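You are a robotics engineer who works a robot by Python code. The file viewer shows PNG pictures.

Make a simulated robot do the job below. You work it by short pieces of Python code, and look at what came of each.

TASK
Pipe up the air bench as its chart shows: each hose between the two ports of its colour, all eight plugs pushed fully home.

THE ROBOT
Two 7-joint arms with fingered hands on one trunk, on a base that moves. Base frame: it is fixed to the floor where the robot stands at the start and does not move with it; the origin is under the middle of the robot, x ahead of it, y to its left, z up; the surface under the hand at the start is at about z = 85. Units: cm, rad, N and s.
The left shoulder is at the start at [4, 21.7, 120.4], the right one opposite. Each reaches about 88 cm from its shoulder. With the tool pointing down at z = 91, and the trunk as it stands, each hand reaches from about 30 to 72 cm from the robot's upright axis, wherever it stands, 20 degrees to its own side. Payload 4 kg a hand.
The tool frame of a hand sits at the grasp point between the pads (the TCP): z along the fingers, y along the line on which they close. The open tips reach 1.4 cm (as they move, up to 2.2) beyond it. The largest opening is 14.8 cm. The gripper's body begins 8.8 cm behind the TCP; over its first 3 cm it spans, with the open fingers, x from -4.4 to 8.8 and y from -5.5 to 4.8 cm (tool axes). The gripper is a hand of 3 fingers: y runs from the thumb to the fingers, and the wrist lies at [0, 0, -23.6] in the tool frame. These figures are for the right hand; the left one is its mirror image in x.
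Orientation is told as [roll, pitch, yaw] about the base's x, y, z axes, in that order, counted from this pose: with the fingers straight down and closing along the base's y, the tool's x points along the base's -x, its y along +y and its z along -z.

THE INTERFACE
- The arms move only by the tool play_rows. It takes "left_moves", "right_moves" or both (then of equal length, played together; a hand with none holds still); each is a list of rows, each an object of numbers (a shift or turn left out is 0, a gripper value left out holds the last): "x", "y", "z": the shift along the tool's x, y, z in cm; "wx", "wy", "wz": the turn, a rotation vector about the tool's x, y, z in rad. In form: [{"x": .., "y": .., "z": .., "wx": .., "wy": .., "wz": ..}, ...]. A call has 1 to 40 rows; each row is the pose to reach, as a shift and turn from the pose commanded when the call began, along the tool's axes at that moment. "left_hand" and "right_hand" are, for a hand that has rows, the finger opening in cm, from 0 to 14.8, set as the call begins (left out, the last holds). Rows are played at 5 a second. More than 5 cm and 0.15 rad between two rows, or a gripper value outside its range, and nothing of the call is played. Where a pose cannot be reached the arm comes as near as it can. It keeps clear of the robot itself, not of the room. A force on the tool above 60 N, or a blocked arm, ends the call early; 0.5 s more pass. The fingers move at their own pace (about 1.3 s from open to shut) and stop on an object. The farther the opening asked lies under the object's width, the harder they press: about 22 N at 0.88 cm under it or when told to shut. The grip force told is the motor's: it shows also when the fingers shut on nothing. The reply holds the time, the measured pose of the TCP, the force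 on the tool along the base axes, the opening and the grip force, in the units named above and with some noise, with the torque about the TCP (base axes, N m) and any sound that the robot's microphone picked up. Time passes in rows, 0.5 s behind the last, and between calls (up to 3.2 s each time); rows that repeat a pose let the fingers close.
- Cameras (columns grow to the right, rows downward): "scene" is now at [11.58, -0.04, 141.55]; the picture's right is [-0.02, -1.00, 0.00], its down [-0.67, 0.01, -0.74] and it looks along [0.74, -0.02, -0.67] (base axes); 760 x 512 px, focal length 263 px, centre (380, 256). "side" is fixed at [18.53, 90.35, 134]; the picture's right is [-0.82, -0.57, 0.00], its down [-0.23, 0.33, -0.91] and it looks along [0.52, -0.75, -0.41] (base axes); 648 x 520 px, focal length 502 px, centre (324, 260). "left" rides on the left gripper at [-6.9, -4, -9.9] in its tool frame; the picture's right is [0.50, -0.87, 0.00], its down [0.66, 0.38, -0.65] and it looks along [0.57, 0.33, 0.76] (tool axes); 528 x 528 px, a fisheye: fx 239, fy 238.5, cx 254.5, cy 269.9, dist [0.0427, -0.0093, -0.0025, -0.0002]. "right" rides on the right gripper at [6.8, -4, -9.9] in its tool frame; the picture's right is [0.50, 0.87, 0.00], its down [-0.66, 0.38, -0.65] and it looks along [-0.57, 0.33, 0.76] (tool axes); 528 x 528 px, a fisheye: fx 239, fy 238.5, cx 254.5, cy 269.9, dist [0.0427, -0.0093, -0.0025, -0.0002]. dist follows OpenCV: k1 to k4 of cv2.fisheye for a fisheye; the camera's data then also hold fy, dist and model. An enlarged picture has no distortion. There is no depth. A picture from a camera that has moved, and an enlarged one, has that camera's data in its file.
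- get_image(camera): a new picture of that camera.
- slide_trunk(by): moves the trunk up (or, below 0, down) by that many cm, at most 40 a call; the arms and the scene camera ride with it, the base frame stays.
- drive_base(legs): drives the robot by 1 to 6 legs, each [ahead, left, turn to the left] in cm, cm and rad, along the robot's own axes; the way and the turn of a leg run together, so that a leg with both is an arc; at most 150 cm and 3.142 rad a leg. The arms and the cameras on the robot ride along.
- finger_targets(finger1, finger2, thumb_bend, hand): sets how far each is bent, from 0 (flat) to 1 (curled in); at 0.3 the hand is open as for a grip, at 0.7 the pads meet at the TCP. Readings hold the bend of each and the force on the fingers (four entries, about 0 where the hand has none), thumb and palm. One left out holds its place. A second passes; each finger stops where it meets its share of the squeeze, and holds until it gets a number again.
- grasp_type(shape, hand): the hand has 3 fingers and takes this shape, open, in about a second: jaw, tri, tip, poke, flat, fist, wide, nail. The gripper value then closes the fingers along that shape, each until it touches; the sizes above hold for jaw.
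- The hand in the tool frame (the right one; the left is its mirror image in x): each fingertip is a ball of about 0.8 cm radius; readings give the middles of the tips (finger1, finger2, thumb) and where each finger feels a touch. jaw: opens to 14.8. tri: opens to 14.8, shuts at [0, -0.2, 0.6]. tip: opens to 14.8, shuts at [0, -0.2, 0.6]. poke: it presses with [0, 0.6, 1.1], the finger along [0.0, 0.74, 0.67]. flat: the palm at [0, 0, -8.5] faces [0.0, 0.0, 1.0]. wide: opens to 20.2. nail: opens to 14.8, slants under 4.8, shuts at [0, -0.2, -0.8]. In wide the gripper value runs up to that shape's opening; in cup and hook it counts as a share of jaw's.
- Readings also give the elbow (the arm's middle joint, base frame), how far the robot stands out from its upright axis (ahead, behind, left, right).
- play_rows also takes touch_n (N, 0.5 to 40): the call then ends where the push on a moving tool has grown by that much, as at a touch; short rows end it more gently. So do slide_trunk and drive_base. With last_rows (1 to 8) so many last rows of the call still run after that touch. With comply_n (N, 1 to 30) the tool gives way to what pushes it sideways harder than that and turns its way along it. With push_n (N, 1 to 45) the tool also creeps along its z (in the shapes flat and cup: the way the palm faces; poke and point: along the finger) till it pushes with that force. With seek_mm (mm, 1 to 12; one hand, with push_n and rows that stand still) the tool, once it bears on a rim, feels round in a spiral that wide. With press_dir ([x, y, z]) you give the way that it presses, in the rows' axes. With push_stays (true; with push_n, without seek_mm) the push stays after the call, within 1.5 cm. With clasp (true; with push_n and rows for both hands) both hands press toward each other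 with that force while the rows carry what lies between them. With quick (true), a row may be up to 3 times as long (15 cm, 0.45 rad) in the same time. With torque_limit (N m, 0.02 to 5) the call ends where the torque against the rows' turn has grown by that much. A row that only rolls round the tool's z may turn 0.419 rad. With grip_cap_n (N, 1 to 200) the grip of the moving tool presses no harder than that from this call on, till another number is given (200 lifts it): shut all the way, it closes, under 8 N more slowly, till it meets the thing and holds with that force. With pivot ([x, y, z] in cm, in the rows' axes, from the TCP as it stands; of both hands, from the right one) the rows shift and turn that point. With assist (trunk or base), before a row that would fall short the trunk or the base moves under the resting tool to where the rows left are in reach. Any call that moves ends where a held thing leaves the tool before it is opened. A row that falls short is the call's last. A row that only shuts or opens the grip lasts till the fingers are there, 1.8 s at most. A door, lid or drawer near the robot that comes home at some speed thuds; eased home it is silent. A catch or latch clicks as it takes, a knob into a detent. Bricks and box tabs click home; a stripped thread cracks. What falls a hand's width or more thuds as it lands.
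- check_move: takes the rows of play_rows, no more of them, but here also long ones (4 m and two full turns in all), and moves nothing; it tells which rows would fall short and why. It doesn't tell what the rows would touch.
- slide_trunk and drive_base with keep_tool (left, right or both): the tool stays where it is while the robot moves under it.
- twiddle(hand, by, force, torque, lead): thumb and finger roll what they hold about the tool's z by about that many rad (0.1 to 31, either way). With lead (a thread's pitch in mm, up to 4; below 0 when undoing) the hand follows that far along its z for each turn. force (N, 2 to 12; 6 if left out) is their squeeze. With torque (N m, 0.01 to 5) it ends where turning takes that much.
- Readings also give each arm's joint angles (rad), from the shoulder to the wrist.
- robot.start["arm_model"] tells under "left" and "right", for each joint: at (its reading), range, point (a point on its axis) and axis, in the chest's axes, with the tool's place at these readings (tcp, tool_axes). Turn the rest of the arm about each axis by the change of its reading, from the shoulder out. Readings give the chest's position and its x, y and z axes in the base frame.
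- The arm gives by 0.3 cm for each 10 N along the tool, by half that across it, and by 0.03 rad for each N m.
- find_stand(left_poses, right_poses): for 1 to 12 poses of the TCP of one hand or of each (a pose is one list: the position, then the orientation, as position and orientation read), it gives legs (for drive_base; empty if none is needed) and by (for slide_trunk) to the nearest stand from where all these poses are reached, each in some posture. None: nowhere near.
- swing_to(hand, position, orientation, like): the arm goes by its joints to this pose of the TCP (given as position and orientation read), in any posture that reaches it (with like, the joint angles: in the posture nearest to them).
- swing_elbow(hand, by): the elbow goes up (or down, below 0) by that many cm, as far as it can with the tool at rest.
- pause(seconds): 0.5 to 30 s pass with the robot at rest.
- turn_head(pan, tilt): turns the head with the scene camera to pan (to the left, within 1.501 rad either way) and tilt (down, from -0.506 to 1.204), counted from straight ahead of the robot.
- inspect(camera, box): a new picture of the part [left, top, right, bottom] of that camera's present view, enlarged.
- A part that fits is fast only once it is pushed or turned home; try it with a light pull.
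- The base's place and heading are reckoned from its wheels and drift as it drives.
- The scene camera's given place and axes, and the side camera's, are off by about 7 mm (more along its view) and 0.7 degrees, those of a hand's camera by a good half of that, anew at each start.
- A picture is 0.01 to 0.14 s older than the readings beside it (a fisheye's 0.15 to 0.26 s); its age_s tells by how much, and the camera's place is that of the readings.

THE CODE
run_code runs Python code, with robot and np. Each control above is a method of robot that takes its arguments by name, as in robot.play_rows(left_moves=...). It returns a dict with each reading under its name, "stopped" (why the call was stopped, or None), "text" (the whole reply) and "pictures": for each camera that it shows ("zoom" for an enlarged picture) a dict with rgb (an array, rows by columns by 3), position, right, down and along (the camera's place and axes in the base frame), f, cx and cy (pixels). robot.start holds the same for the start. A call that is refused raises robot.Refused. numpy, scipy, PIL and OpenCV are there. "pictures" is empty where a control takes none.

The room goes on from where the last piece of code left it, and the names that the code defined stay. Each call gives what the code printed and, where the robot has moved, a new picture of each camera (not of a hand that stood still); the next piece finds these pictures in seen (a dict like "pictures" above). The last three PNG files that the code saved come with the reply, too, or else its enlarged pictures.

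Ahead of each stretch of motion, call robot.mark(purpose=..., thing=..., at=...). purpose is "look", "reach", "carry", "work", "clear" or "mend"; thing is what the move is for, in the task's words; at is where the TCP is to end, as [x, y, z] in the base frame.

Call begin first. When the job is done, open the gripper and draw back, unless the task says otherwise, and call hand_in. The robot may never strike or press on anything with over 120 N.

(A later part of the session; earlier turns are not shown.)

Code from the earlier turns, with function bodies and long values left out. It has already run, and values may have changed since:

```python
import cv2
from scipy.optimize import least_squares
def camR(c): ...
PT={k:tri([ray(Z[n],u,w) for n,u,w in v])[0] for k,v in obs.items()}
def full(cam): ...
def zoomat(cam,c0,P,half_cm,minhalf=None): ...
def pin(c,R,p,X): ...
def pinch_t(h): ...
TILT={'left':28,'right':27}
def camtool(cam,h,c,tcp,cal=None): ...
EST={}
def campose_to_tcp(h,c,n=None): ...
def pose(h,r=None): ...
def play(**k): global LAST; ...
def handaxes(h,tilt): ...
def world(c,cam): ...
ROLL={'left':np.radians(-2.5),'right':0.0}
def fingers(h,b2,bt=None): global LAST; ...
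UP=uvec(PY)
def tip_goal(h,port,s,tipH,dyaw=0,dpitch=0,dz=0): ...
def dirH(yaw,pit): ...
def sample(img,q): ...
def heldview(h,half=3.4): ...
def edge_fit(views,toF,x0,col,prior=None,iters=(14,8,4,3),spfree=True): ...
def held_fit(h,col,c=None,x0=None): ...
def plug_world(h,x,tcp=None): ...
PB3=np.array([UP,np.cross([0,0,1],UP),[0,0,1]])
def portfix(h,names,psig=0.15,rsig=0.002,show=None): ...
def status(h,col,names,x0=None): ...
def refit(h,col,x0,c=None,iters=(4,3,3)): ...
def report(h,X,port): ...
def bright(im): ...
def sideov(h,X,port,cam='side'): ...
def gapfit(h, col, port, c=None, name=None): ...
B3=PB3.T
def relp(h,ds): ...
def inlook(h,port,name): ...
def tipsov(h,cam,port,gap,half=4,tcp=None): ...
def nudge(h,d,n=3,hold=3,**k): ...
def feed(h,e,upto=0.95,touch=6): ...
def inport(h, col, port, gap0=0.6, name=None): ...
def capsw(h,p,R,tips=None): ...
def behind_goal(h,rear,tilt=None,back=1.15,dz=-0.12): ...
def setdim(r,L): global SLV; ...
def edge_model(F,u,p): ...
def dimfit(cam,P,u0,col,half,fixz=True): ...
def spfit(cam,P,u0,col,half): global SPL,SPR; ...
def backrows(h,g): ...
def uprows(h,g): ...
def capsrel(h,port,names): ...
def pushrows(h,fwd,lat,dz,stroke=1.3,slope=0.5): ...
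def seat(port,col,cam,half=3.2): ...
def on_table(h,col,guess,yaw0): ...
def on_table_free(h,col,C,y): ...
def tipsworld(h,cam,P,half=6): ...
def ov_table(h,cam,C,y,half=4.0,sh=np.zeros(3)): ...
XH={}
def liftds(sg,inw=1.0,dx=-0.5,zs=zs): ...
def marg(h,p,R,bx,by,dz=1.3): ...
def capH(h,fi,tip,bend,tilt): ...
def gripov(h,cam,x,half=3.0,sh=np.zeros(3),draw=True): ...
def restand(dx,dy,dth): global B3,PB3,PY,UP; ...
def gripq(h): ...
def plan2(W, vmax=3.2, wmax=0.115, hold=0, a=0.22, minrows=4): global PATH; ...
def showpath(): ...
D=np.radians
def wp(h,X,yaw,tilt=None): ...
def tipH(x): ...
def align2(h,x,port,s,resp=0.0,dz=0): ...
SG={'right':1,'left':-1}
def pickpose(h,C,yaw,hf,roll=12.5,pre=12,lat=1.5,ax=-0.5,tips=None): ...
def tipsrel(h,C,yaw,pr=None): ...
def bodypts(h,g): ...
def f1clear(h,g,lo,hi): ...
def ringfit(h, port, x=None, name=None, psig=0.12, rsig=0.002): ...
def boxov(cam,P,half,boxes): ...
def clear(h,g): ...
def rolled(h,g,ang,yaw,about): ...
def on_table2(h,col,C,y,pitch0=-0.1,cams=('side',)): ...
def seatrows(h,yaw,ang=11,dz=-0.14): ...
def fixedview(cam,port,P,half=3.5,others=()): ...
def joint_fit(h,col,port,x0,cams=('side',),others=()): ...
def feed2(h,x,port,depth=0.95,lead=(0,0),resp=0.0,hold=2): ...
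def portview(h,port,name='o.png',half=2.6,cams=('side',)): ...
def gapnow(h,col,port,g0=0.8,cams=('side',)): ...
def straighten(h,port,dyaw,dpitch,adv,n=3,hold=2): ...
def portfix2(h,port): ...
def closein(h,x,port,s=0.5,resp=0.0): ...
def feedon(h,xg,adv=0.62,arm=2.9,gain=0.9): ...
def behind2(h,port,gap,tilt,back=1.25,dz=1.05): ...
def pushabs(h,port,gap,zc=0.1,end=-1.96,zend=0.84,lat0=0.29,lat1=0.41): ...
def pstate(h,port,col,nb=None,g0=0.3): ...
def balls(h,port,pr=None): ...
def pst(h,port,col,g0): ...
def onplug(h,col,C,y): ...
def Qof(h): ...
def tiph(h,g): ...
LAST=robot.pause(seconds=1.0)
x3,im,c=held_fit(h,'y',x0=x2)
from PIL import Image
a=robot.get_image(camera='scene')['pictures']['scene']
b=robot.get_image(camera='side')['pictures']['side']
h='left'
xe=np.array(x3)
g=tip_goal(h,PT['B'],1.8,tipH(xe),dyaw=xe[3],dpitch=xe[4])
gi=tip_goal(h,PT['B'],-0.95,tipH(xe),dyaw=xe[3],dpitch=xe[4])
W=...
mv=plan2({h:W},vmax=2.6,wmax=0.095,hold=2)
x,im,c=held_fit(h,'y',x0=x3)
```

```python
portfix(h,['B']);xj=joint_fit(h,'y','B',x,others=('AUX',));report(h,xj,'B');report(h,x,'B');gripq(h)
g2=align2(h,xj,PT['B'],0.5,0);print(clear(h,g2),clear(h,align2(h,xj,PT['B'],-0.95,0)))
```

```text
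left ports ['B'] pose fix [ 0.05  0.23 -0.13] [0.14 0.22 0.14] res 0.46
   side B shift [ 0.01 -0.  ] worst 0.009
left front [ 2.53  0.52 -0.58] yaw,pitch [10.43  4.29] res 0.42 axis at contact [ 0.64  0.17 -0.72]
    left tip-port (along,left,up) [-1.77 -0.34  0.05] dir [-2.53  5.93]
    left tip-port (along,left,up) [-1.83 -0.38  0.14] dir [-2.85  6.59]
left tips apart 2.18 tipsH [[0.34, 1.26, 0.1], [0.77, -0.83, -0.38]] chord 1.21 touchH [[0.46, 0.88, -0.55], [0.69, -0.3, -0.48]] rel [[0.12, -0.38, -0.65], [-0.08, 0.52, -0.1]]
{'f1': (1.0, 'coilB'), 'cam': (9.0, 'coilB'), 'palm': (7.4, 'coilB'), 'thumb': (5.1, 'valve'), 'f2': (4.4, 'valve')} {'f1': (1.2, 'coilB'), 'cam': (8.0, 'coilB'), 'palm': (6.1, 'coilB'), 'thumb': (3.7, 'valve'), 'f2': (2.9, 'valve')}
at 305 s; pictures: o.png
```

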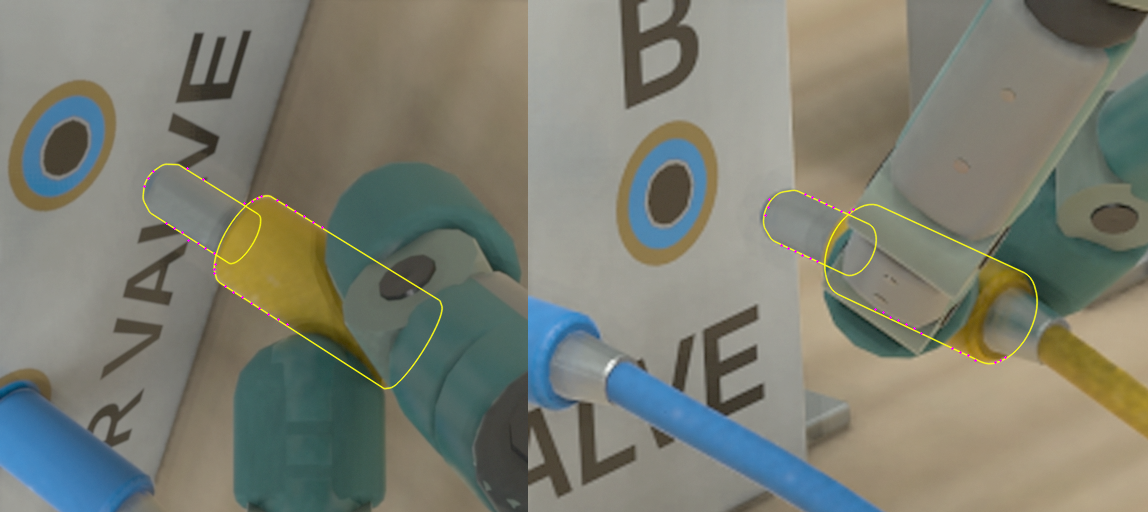

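```python
rows=closein(h,xj,'B',s=0.5,resp=D(1.0));play(left_moves=rows,touch_n=6)
portfix(h,['B']);xj2=joint_fit(h,'y','B',xj,others=('AUX',));report(h,xj2,'B');gripq(h);print(clear(h,pose(h)))
```

```text
t 306.6 stopped: None
left tcp [84.41 10.15 92.29] pinch [83.97 10.24 91.28] F [0.4, 0.3, -0.2]  T [0.01, 0.0, 0.0] q [ 1.66  0.17 -2.04  1.41 -2.3   1.03 -1.06] elb [58.81, 35.44, 123.52]
    bend [0.01, 0.66, 0.7] ff [0.0, 6.1, 0.0, 0.0, 5.8, 0.0] tips [[-9.8, 5.64, -1.38], [1.15, 0.79, 0.74], [0.03, -0.98, 1.35]] grip 6.0
right tcp [ 72.39 -18.27  99.2 ] pinch [ 72.04 -17.96  98.2 ] F [0.3, 0.0, 0.1]  T [-0.03, 0.0, -0.01] q [ 1.97  0.72 -2.21  2.06 -2.48  1.57 -0.46] elb [50.2, -33.57, 131.72]
    bend [0.0, 0.63, 0.63] ff [0.1, 0.0, 0.0, 0.1, 0.0, 0.0] tips [[9.69, 5.58, -1.38], [-1.84, 1.08, 0.61], [-0.03, -2.04, 0.6]] grip 0.0
  > left_touch: [-, [1.12, 0.42, 1.45], [0.4, -0.55, 1.37]]
  > left joints allow a turn about the tool's z of: [2.269, -4.538]
left ports ['B'] pose fix [-0.04  0.27 -0.08] [ 0.18 -0.48 -0.21] res 2.35
   side B shift [ 0.01 -0.  ] worst 0.015
left front [ 2.55  0.53 -0.56] yaw,pitch [10.34  5.18] res 0.51 axis at contact [ 0.64  0.18 -0.74]
    left tip-port (along,left,up) [-0.56 -0.04  0.12] dir [0.14 2.22]
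left tips apart 2.18 tipsH [[0.34, 1.26, 0.1], [0.77, -0.83, -0.38]] chord 1.21 touchH [[0.63, 0.93, -0.57], [0.7, -0.27, -0.45]] rel [[0.29, -0.32, -0.67], [-0.07, 0.56, -0.07]]
{'f1': (1.2, 'coilB'), 'cam': (9.3, 'coilB'), 'palm': (7.7, 'coilB'), 'thumb': (5.3, 'valve'), 'f2': (4.5, 'valve')}
at 307 s; pictures: scene, left, side, o.png
```

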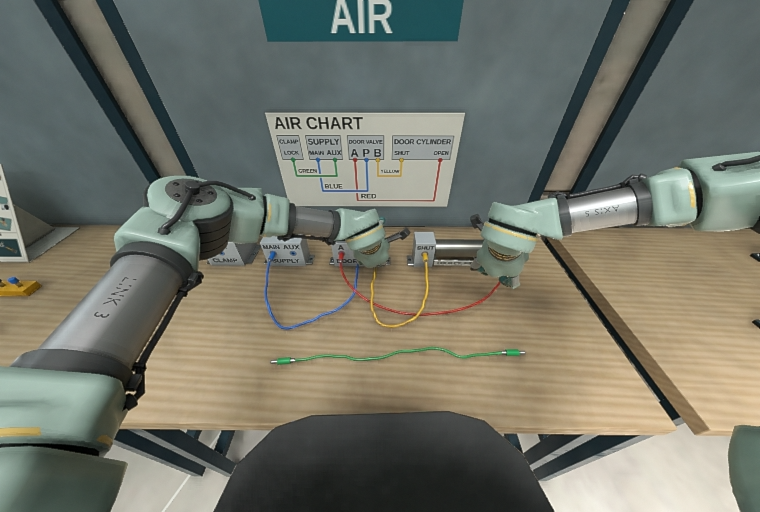

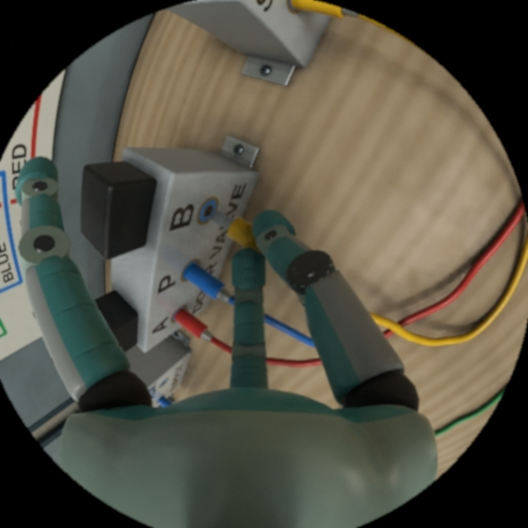

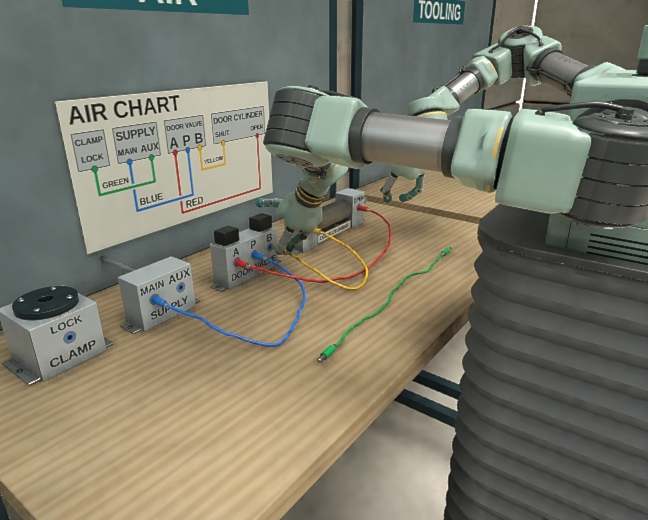

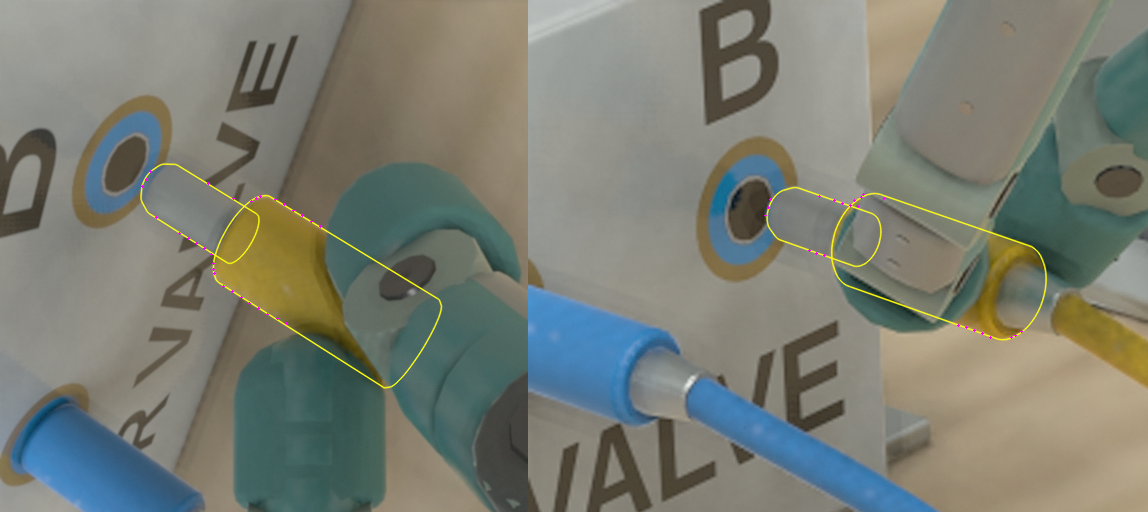

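```python
def ringfit(c,R,p,port,radii=(0.8,),iters=(12,6,3),show=False):
    lab=cv2.GaussianBlur(cv2.cvtColor(np.ascontiguousarray(c['rgb']),cv2.COLOR_RGB2LAB).astype(np.float32),(0,0),1.0)
    a=np.linspace(0,2*np.pi,72,endpoint=False);E=np.outer(np.cos(a),B3[:,1])+np.outer(np.sin(a),B3[:,2]);w=np.zeros(3)
    for rg in iters:
        X=PT[port]+E*(0.8+w[2]);pp=p+R[:,:2]@w[:2];q=pin(c,R,pp,X);tg=np.roll(q,-1,0)-np.roll(q,1,0);n=np.c_[tg[:,1],-tg[:,0]];n/=np.linalg.norm(n,axis=1)[:,None];n*=np.sign(((q-q.mean(0))*n).sum(1))[:,None]
        t=np.arange(-rg-1,rg+1.01,0.25);S=sample(lab,q[:,None]+n[:,None]*t[None,:,None])[...,2];G=S[:,8:]-S[:,:-8];tt=t[4:-4];j=G.argmax(1);gm=G[np.arange(72),j]
        Wt=np.clip(G-0.6*gm[:,None],0,None)*(np.abs(tt[None]-tt[j][:,None])<=2.5);te=(Wt*tt).sum(1)/np.maximum(Wt.sum(1),1e-6);qe=q+n*te[:,None];ok=gm>0.7*np.percentile(gm,70)
        s=least_squares(lambda v:np.r_[(((pin(c,R,p+R[:,:2]@v[:2],PT[port]+E*(0.8+v[2]))-qe)*n).sum(1))[ok],v[2]*30],w,loss='cauchy',f_scale=0.8);w=s.x
    print('   ring',port,'shift',w.round(3),'n',ok.sum(),'res',np.median(np.abs(s.fun)).round(2))
    return R[:,:2]@w[:2]
def portfix3(h,port,prior=None):
    c0=full(h);tp,tR=campose_to_tcp(h,c0);pr=np.zeros(3) if prior is None else np.array(prior)
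    c=zoomat(h,c0,PT[port],2.5,minhalf=14);cc=world(c,h);R=camR(cc);p=cc['position']+pr
    d=pr+ringfit(c,R,p,port);EST[h]=(tp+d,tR);print(h,port,'pose fix',d.round(3));return d
def sideview3(port,P,half=3.5):
    c0=full('side');c=zoomat('side',c0,PT[port],2.5,minhalf=10);cc=world(c,'side');sh=ringfit(c,camR(cc),cc['position'],port)
    c=zoomat('side',c0,P,half,minhalf=10);cc=world(c,'side');return c,camR(cc),cc['position']+sh
def joint3(h,col,port,x0):
    tp,tR=EST[h];A=handaxes(h,TILT[h]);c=heldview(h);p,R=camtool(h,h,c,None);vs=[(c,tR@R,tp+tR@p)]
    toF=lambda x:(tp+tR@(pinch_t(h)+A@x[:3]),tR@A@dirH(x[3],x[4]));x0=np.array(x0,float)
    vs.append(sideview3(port,toF(x0)[0]-UP*0.5))
    x,sd,res,ims=edge_fit(vs,toF,x0,col,lambda x:np.r_[(x[:3]-x0[:3])*3,(x[3:]-x0[3:])*10],iters=(7,5,3,3))
    print(h,'front',x[:3],'yaw,pitch',np.degrees(x[3:]),'res',round(res,2))
    Image.fromarray(np.hstack([bright(i)[:512,:620] for i in ims])).save('o.png');return x
for k in range(2):
    portfix3(h,'B',prior=[0.05,0.23,-0.13]);xj3=joint3(h,'y','B',xj2);report(h,xj3,'B')
```

```text
ring B shift [0.04 0.09 0.  ] n 66 res 0.35
left B pose fix [-0.03  0.29 -0.12]
   ring B shift [ 0.01 -0.    0.01] n 61 res 0.17
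left front [ 2.61  0.51 -0.51] yaw,pitch [10.39  5.34] res 0.32
    left tip-port (along,left,up) [-0.49 -0.05  0.13] dir [0.2  2.36]
   ring B shift [0.04 0.09 0.  ] n 66 res 0.35
left B pose fix [-0.03  0.29 -0.12]
   ring B shift [ 0.01 -0.    0.01] n 61 res 0.16
left front [ 2.62  0.51 -0.51] yaw,pitch [10.26  5.23] res 0.38
    left tip-port (along,left,up) [-0.49 -0.05  0.12] dir [0.08 2.25]
at 307 s; pictures: o.png
```

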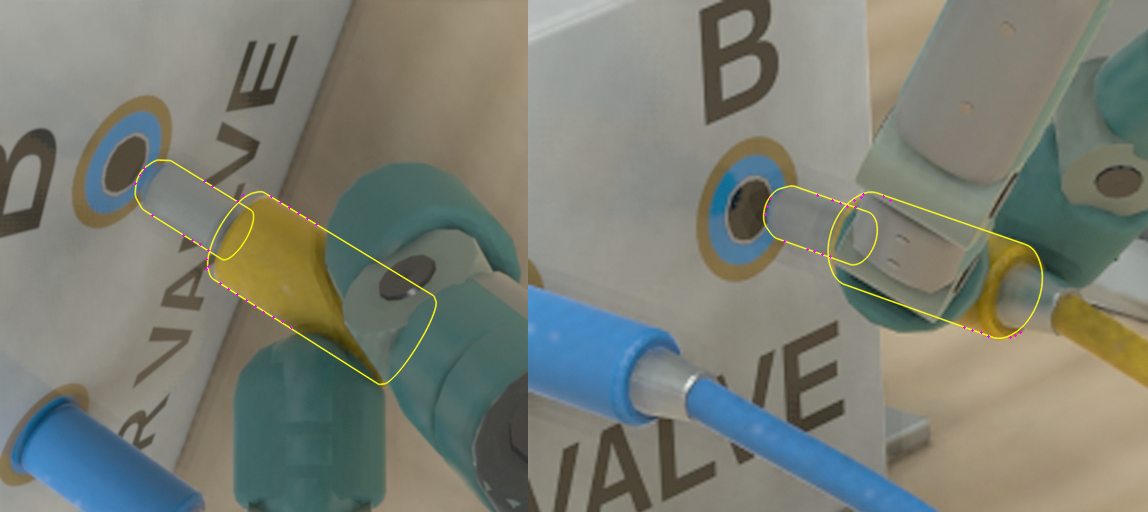

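```python
xj=(xj2+xj3)/2
robot.mark(purpose='work',thing='yellow hose plug into valve port B',at=[round(float(v),1) for v in pose(h)[0]+UP*1.3])
rows=feed2(h,xj,'B',0.75,lead=(0,-0.01),resp=D(0.7),hold=1);play(left_moves=rows,touch_n=4)
xg=gapnow(h,'y','B',g0=0.9);gripq(h)
```

```text
t 308.6 stopped: None
left tcp [85.74 10.38 92.34] pinch [85.27 10.48 91.35] F [-3.4, 0.0, 0.7]  T [0.0, 0.05, -0.03] q [ 1.65  0.15 -2.02  1.31 -2.2   1.01 -1.18] elb [58.96, 34.75, 123.42]
    bend [0.01, 0.66, 0.7] ff [0.0, 6.3, 0.0, 0.0, 5.8, 0.0] tips [[-9.8, 5.64, -1.38], [1.19, 0.59, 0.74], [0.03, -0.98, 1.35]] grip 6.3
right tcp [ 72.36 -18.3   99.23] pinch [ 72.01 -17.99  98.23] F [0.2, -0.3, 0.1]  T [-0.05, 0.0, -0.03] q [ 1.97  0.72 -2.21  2.06 -2.48  1.57 -0.46] elb [50.25, -33.55, 131.26]
    bend [0.0, 0.63, 0.63] ff [0.0, 0.1, 0.0, 0.0, 0.1, 0.1] tips [[9.69, 5.58, -1.38], [-1.84, 1.08, 0.61], [-0.03, -2.04, 0.6]] grip 0.0
  > left_touch: [-, [1.13, 0.28, 1.39], [0.37, -0.73, 1.44]]
  > left joints allow a turn about the tool's z of: [1.92, -4.712]
B gap 1.17 yaw,pitch [-0.81  0.07] res 0.46
left tips apart 2.05 tipsH [[0.24, 1.11, 0.02], [0.77, -0.83, -0.38]] chord 1.26 touchH [[0.53, 0.82, -0.57], [0.69, -0.44, -0.55]] rel [[0.3, -0.29, -0.59], [-0.08, 0.39, -0.17]]
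at 309 s; pictures: scene, left, side, o.png
```

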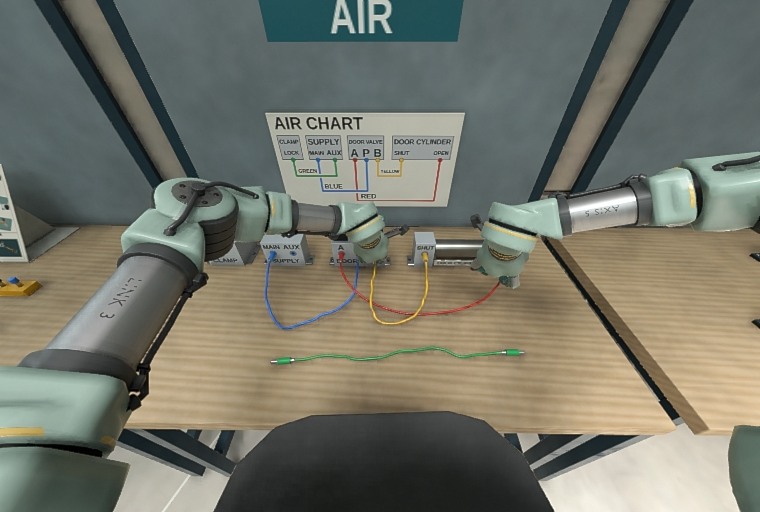

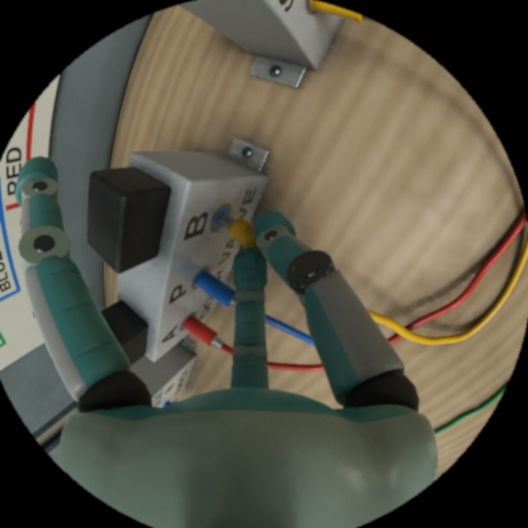

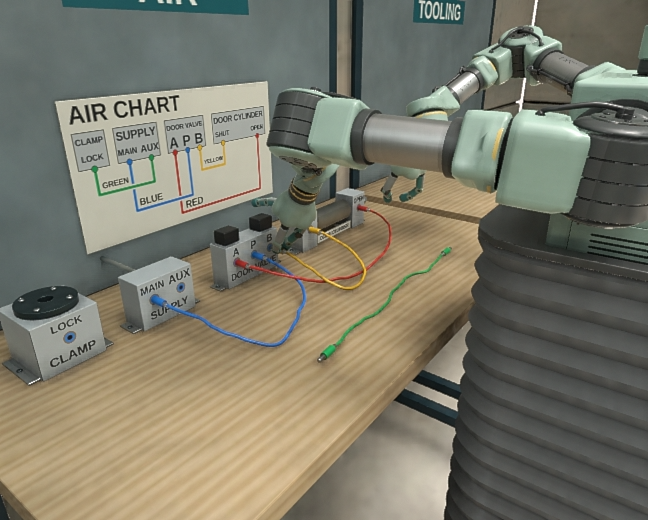

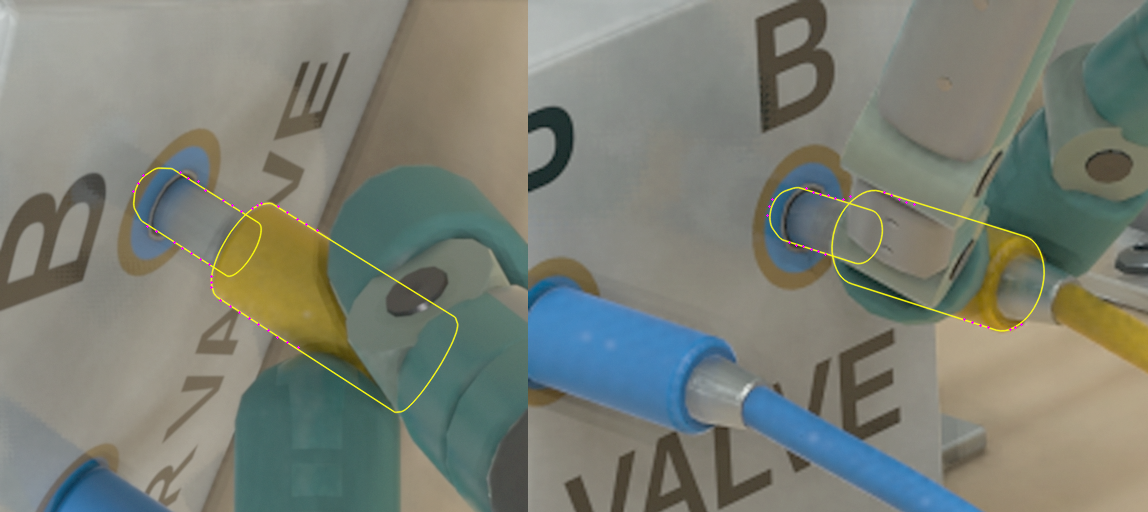

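```python
play(left_moves=feedon(h,xg,adv=0.66),touch_n=7)
xg=gapnow(h,'y','B',g0=0.7);gripq(h)
```

```text
t 310.4 stopped: None
left tcp [86.4  10.18 92.32] pinch [85.93 10.28 91.33] F [-4.4, 1.0, 0.8] [-4.57, 0.26, 0.41] T [0.01, 0.09, -0.01] q [ 1.64  0.14 -2.02  1.27 -2.17  1.01 -1.22] elb [58.74, 34.58, 122.95]
    bend [0.01, 0.66, 0.7] ff [0.0, 6.3, 0.0, 0.1, 5.6, 0.0] tips [[-9.8, 5.64, -1.38], [1.25, 0.47, 0.78], [-0.05, -1.14, 1.3]] grip 6.3
right tcp [ 72.36 -18.27  99.22] pinch [ 72.01 -17.96  98.22] F [-0.1, -0.6, -0.3] [-0.22, 0.09, -0.16] T [0.03, -0.04, -0.03] q [ 1.97  0.72 -2.21  2.05 -2.48  1.57 -0.46] elb [50.25, -33.55, 131.26]
    bend [0.0, 0.63, 0.63] ff [0.1, 0.0, 0.0, 0.1, 0.1, 0.0] tips [[9.69, 5.58, -1.38], [-1.84, 1.08, 0.61], [-0.03, -2.04, 0.6]] grip 0.1
  > left_touch: [-, [1.23, 0.04, 1.38], [0.38, -0.67, 1.41]]
  > left joints allow a turn about the tool's z of: [1.92, -4.712]
B gap 0.68 yaw,pitch [3.96 1.94] res 0.77
left tips apart 2.13 tipsH [[0.17, 1.03, -0.08], [0.73, -1.01, -0.35]] chord 1.11 touchH [[0.36, 0.66, -0.69], [0.69, -0.38, -0.51]] rel [[0.19, -0.37, -0.61], [-0.05, 0.62, -0.16]]
at 310 s; pictures: scene, left, side, o.png
```

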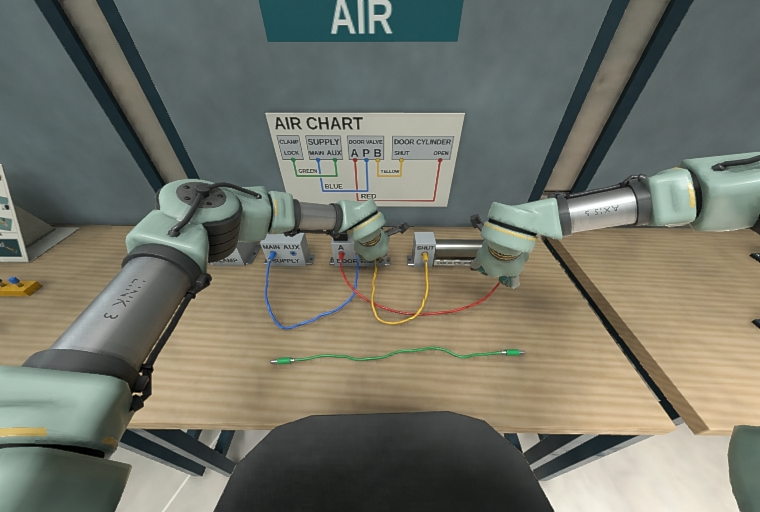

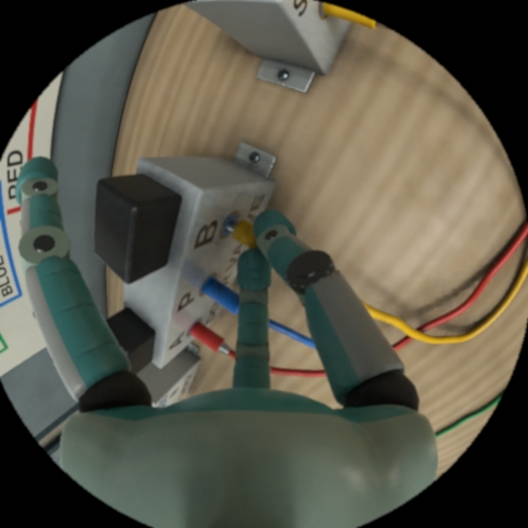

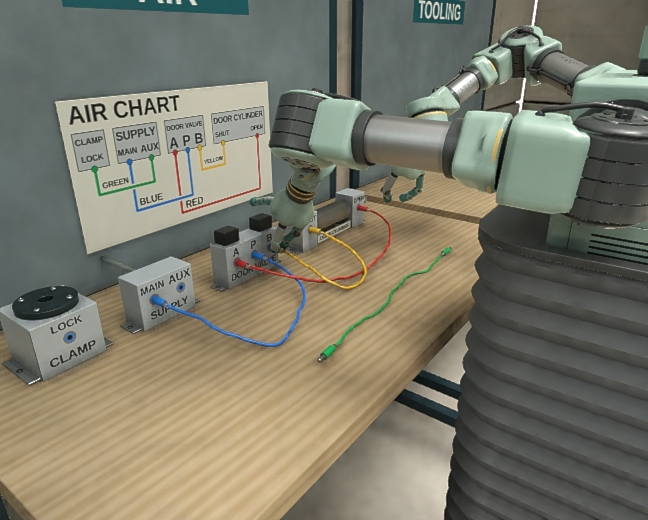

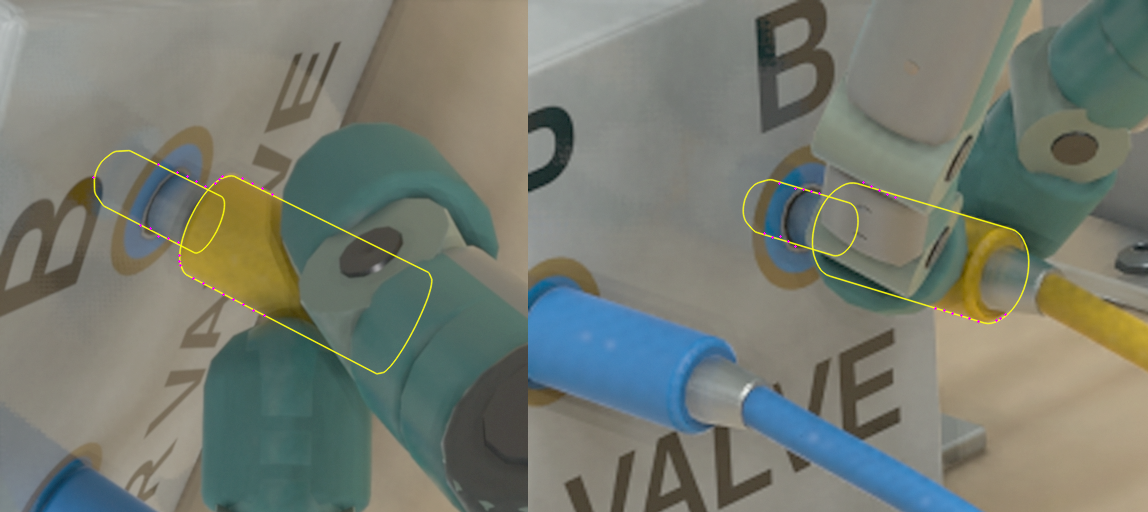

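```python
import linecache
fingers(h,0.615,0.635)
ROLL['left']=D(-2)
xg=gapnow(h,'y','B',g0=0.68);portfix3(h,'B',prior=[-0.03,0.29,-0.12])
for t in (30,32,34,36):
    g=behind2(h,'B',xg[0],t,dz=1.15);print(t,(PB3@(g[0]-pose(h)[0])).round(2),[clear(h,(g[0]+B3@d,g[1]))['f1'] for d in ([0,0,0],[0.7,0,-1.12],[1.6,0.1,-0.9],[2.4,0.2,-0.65])],marg(h,*g,18.63,10.5))
```

```text
t 311.8 stopped: None
left tcp [86.63 10.22 92.45] pinch [86.16 10.32 91.46] F [-0.4, 0.5, 0.2] [-0.86, 0.07, 0.24] T [0.0, -0.01, 0.01] q [ 1.64  0.14 -2.02  1.27 -2.17  1.01 -1.22] elb [58.74, 34.58, 122.95]
    bend [0.01, 0.61, 0.63] ff [0.0, 0.1, 0.1, 0.0, 0.0, 0.0] tips [[-9.8, 5.64, -1.38], [2.23, 1.24, 0.55], [0.08, -2.62, 0.87]] grip 0.0
right tcp [ 72.4 -18.3  99.2] pinch [ 72.05 -17.99  98.2 ] F [0.2, -0.3, -0.5] [-0.05, 0.29, -0.05] T [0.01, 0.04, 0.01] q [ 1.97  0.72 -2.21  2.06 -2.48  1.57 -0.46] elb [50.15, -33.12, 131.43]
    bend [0.0, 0.63, 0.63] ff [0.0, 0.0, 0.0, 0.1, 0.0, 0.0] tips [[9.69, 5.58, -1.38], [-1.84, 1.08, 0.61], [-0.03, -2.04, 0.6]] grip 0.0
B gap 0.69 yaw,pitch [0.08 3.55] res 0.92
   ring B shift [-0.1  -0.21 -0.02] n 29 res 0.35
left B pose fix [ 0.17  0.16 -0.15]
30 [-2.83 -0.07 -0.05] [(0.7, 'coilB'), (-0.4, 'coilB'), (-0.0, 'coilB'), (0.4, 'coilB')] 0.53
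32 [-2.85 -0.07 -0.05] [(1.0, 'coilB'), (-0.1, 'coilB'), (0.2, 'coilB'), (0.6, 'coilB')] 0.49
34 [-2.87 -0.07 -0.06] [(1.3, 'coilB'), (0.2, 'coilB'), (0.4, 'coilB'), (0.8, 'coilB')] 0.45
36 [-2.89 -0.07 -0.07] [(1.6, 'coilB'), (0.5, 'coilB'), (0.7, 'coilB'), (1.0, 'coilB')] 0.4
at 312 s; pictures: scene, left, side, o.png
```

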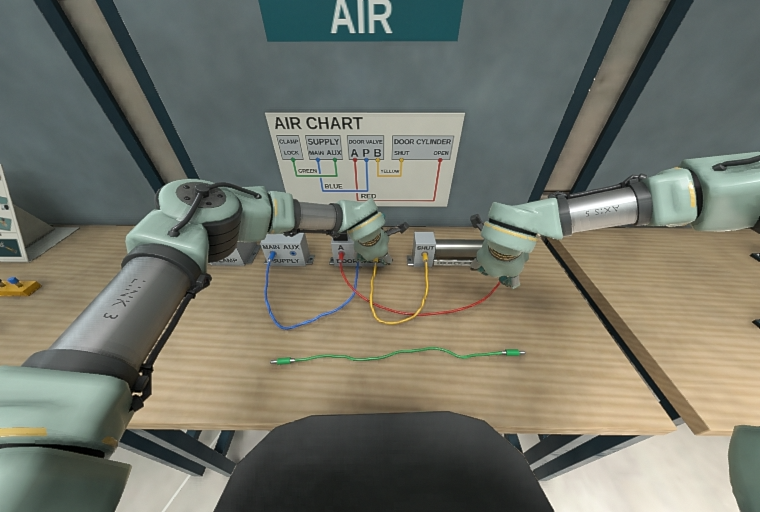

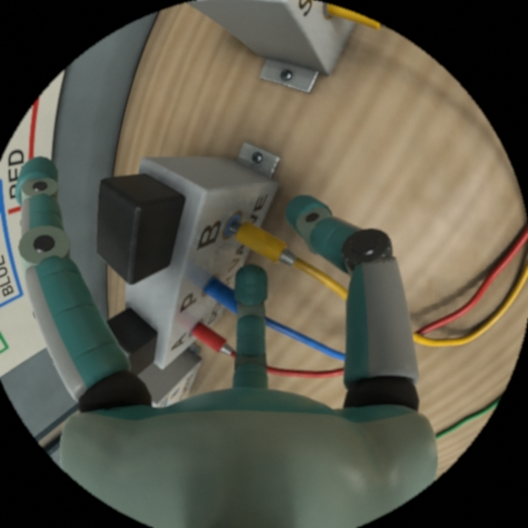

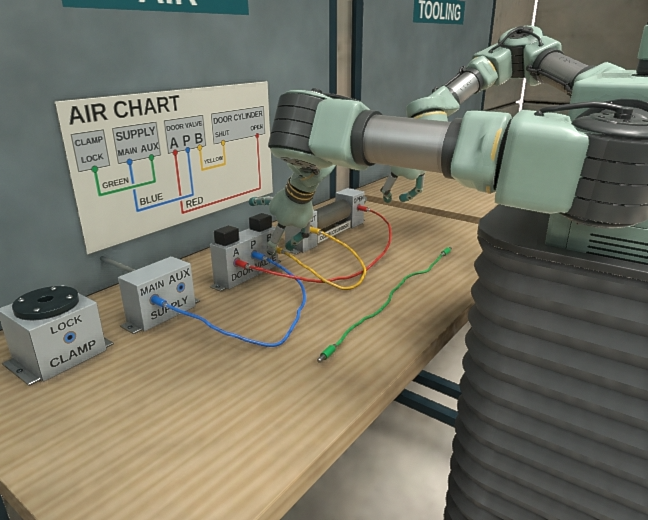

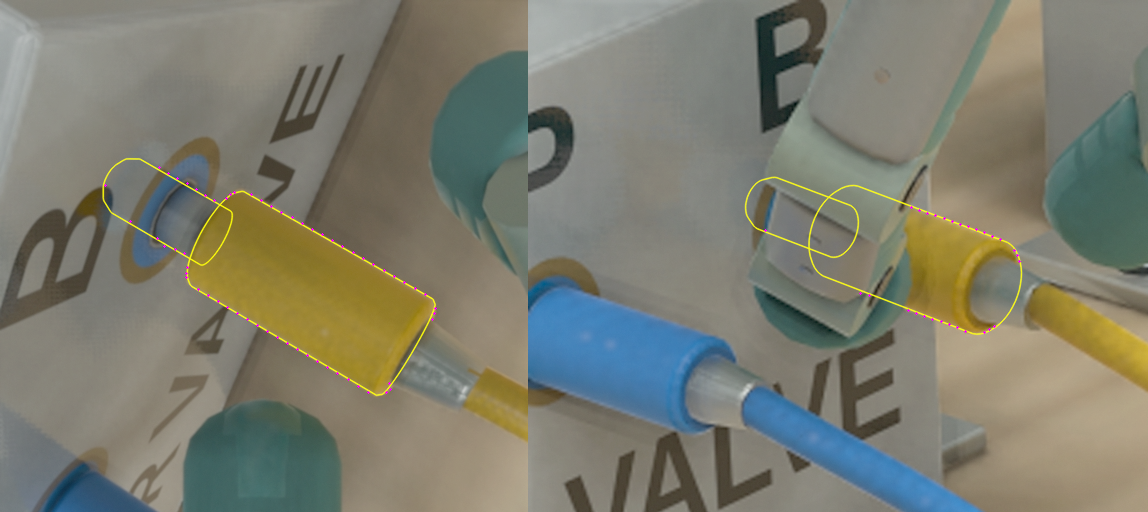

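```python
p,R=pose(h);EST[h]=(p+np.array([-0.08,0.06,0.0]),R)
g=behind2(h,'B',0.69,36,dz=1.15);d=PB3@(g[0]-pose(h)[0]);print(d)
robot.mark(purpose='work',thing='yellow plug into DOOR VALVE B',at=[float(v) for v in g[0]])
r=play(left_moves=uprows(h,g))
fingers(h,0.705,0.72)
xg=pst(h,'B','y',0.69);e0=EST[h];portfix3(h,'B',prior=[0.05,0.23,-0.13]);balls(h,'B')
```

```text
[-2.81 -0.12 -0.07]
t 313.0 stopped: None
left tcp [83.92 10.34 92.33] pinch [83.52 10.32 91.3 ] F [0.5, 0.2, -0.3]  T [-0.01, -0.01, -0.01] q [ 1.66  0.14 -2.06  1.46 -2.44  1.15 -0.79] elb [59.13, 34.53, 123.81]
    bend [0.01, 0.61, 0.63] ff [0.0, 0.1, 0.0, 0.0, 0.0, 0.0] tips [[-9.8, 5.64, -1.38], [2.23, 1.24, 0.55], [0.07, -2.05, 0.53]] grip 0.0
right tcp [ 72.39 -18.3   99.21] pinch [ 72.04 -17.99  98.21] F [0.8, 0.2, 0.2]  T [-0.02, 0.0, -0.02] q [ 1.97  0.72 -2.21  2.06 -2.48  1.57 -0.46] elb [50.15, -33.12, 131.43]
    bend [0.0, 0.63, 0.63] ff [0.0, 0.1, 0.1, 0.0, 0.0, 0.0] tips [[9.69, 5.58, -1.38], [-1.84, 1.08, 0.61], [-0.03, -2.04, 0.6]] grip 0.1
  > left joints allow a turn about the tool's z of: [2.618, -4.189]
t 313.9 stopped: None
left tcp [83.9  10.32 92.32] pinch [83.5  10.3  91.29] F [0.1, -0.6, 0.2] [-0.02, 0.09, -0.24] T [-0.03, 0.01, 0.0] q [ 1.66  0.14 -2.06  1.46 -2.44  1.15 -0.8 ] elb [59.13, 34.53, 123.81]
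    bend [0.01, 0.68, 0.72] ff [0.0, 0.1, 0.0, 0.1, 0.1, 0.0] tips [[-9.8, 5.64, -1.38], [0.9, 0.48, 0.76], [-0.01, -0.54, 0.42]] grip 0.0
right tcp [ 72.39 -18.28  99.2 ] pinch [ 72.04 -17.97  98.2 ] F [-0.3, -0.6, 0.2] [0.2, -0.28, 0.05] T [0.01, 0.0, -0.02] q [ 1.97  0.72 -2.21  2.06 -2.48  1.57 -0.46] elb [50.15, -33.12, 131.43]
    bend [0.0, 0.63, 0.63] ff [0.0, 0.0, 0.0, 0.0, 0.1, 0.1] tips [[9.69, 5.58, -1.38], [-1.84, 1.08, 0.61], [-0.03, -2.04, 0.6]] grip 0.2
F port [-0.   0.1 -0.2] [0.1, -0.6, 0.2]
B gap 0.66 yaw,pitch [-0.53  4.21] res 0.69
balls f2 [-4.92  0.54  0.93] th [-4.89 -0.78  1.41] sep 1.41 nom [-4.66  0.02  1.31]
f2 cap centre [-4.94  0.71  0.77]
th cap centre [-4.9  -0.95  1.27]
   ring B shift [ 0.05 -0.08 -0.  ] n 69 res 0.21
left B pose fix [ 0.07  0.15 -0.18]
balls f2 [-4.86  0.7   0.75] th [-4.83 -0.62  1.24] sep 1.41 nom [-4.59  0.17  1.14]
at 314 s; pictures: scene, left, side, o.png, o2.png
```

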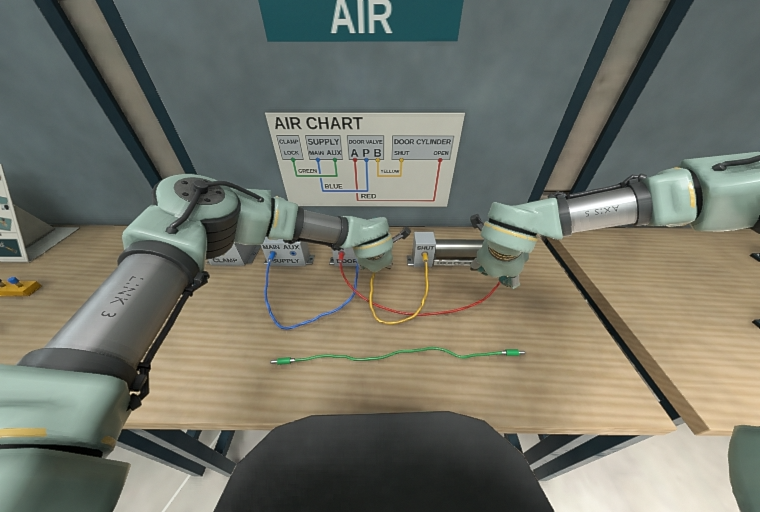

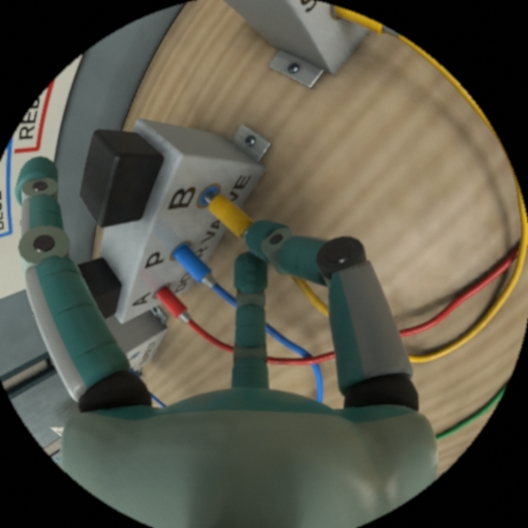

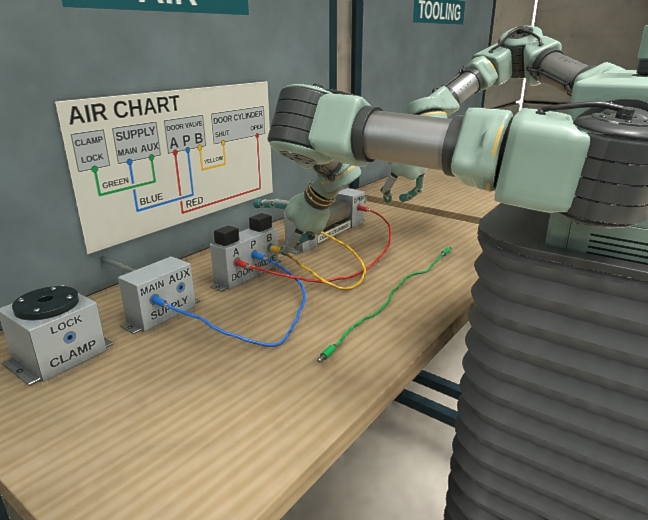

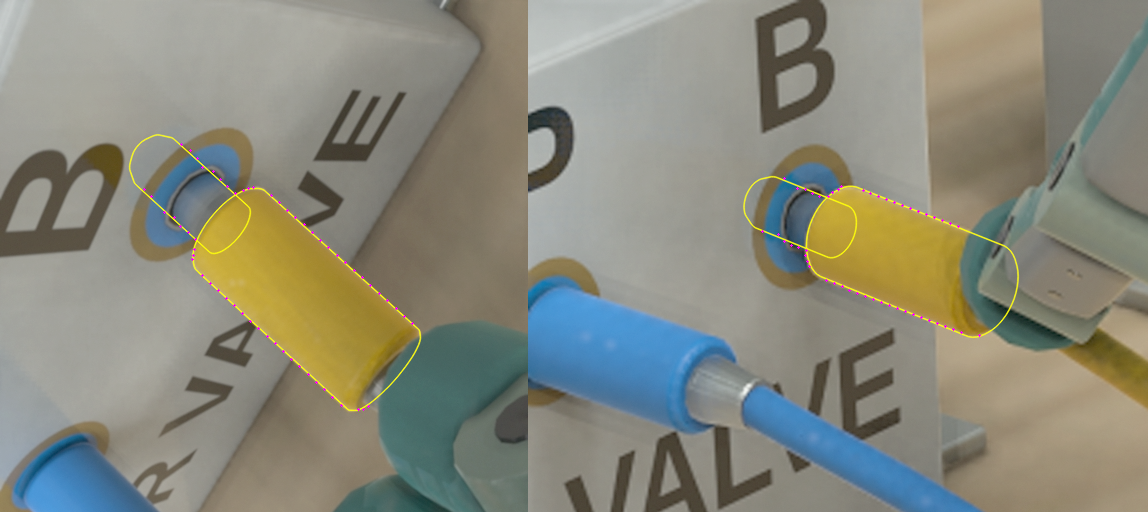

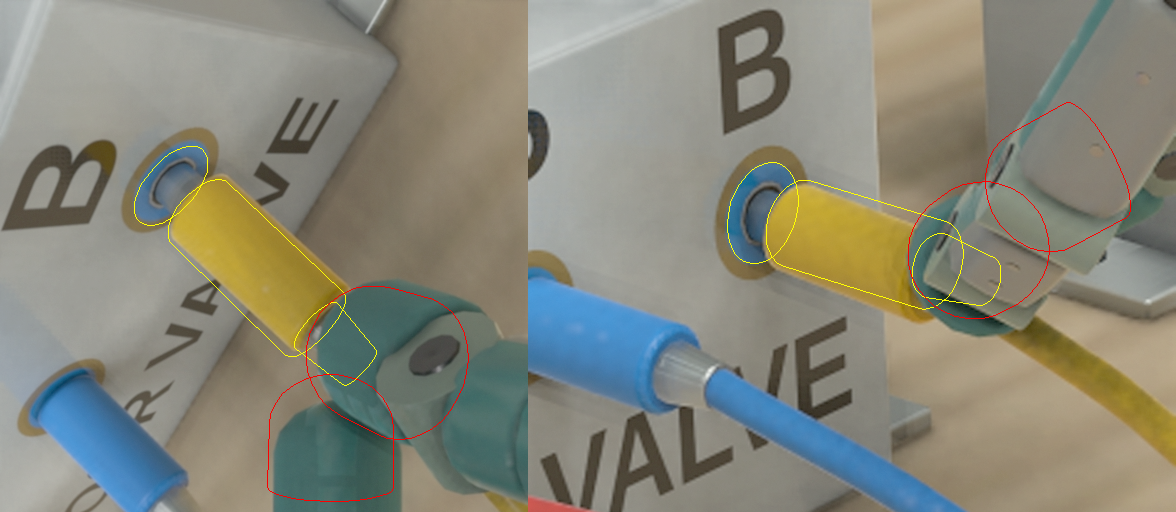

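```python
def pushway(h,port,gap,pts,step=0.24):
    p,R=pose(h);m=PB3@(capsw(h,p,R).mean(0)-PT[port]);s=-SG[h]
    P=np.array(pts,float)*[1,s,1];P[0,0]=-2.86-gap-0.55;d=P[0]-m;print('caps now',m,'to contact',d,clear(h,(p+B3@d,R)))
    assert abs(d[1])<0.6 and -1.5<d[2]<-0.4 and 0.1<d[0]<1.4
    ds=[d*f for f in np.array([[0.15,0.5,0.35],[0.4,1,0.75],[0.7,1,1],[1,1,1]])];n=int(np.ceil((P[-1,0]-P[0,0])/step))
    for x in np.linspace(P[0,0],P[-1,0],n+1)[1:]: ds.append(np.array([x,np.interp(x,P[:,0],P[:,1]),np.interp(x,P[:,0],P[:,2])])-m)
    return relp(h,ds+[ds[-1]]*2)
WAY36=[(0,0.22,0.03),(-3.85,0.23,0.03),(-3.0,0.29,0.26),(-2.55,0.32,0.5),(-2.1,0.35,0.66)]
rows=pushway(h,'B',0.66,WAY36)
robot.mark(purpose='work',thing='yellow plug into DOOR VALVE B',at=[86.4,10.4,91.9])
r=play(left_moves=rows,touch_n=32)
xg=pst(h,'B','y',0.4)
```

```text
caps now [-4.59  0.17  1.14] to contact [ 0.52  0.05 -1.11] {'f1': (0.4, 'coilB'), 'cam': (8.3, 'coilB'), 'palm': (7.8, 'coilB'), 'thumb': (4.9, 'valve'), 'f2': (5.0, 'valve')}
t 317.4 stopped: None
left tcp [85.74 10.25 91.84] pinch [85.34 10.23 90.81] F [-11.5, 2.3, 3.3] [-12.2, 2.46, 2.81] T [0.03, 0.16, 0.05] q [ 1.63  0.12 -2.05  1.34 -2.39  1.1  -0.87] elb [59.13, 33.5, 122.54]
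    bend [0.01, 0.68, 0.69] ff [0.1, 10.7, 0.0, 0.0, 6.2, 0.0] tips [[-9.8, 5.64, -1.38], [1.13, 0.41, 0.66], [-0.02, -0.64, 0.4]] grip 8.2
right tcp [ 72.31 -18.25  99.26] pinch [ 71.96 -17.94  98.26] F [0.4, 0.2, -0.2] [0.06, 0.21, 0.06] T [-0.01, 0.0, -0.01] q [ 1.97  0.71 -2.21  2.05 -2.48  1.57 -0.47] elb [50.08, -33.28, 131.43]
    bend [0.0, 0.63, 0.63] ff [0.1, 0.0, 0.0, 0.0, 0.0, 0.0] tips [[9.69, 5.58, -1.38], [-1.84, 1.08, 0.61], [-0.03, -2.04, 0.6]] grip 0.1
  > left_touch: [-, [0.81, 0.34, 1.22], [0.17, -0.49, 1.09]]
  > left joints allow a turn about the tool's z of: [2.443, -4.363]
  > heard: snap
F port [-12.3   2.    2.8] [-11.5, 2.3, 3.3]
B gap 0.00 yaw,pitch [1.97 3.81] res 0.85
balls f2 [-3.19  0.74  0.46] th [-2.96 -0.73  1.  ] sep 1.58 | f2 touch dir [ 0.52 -0.23 -0.31] | th touch dir [ 0.33  0.21 -0.62] nom [-2.68  0.16  0.9 ]
f2 cap centre [-3.21  0.9   0.31]
th cap centre [-2.97 -0.9   0.85]
at 317 s; pictures: scene, left, side, o.png, o2.png
```

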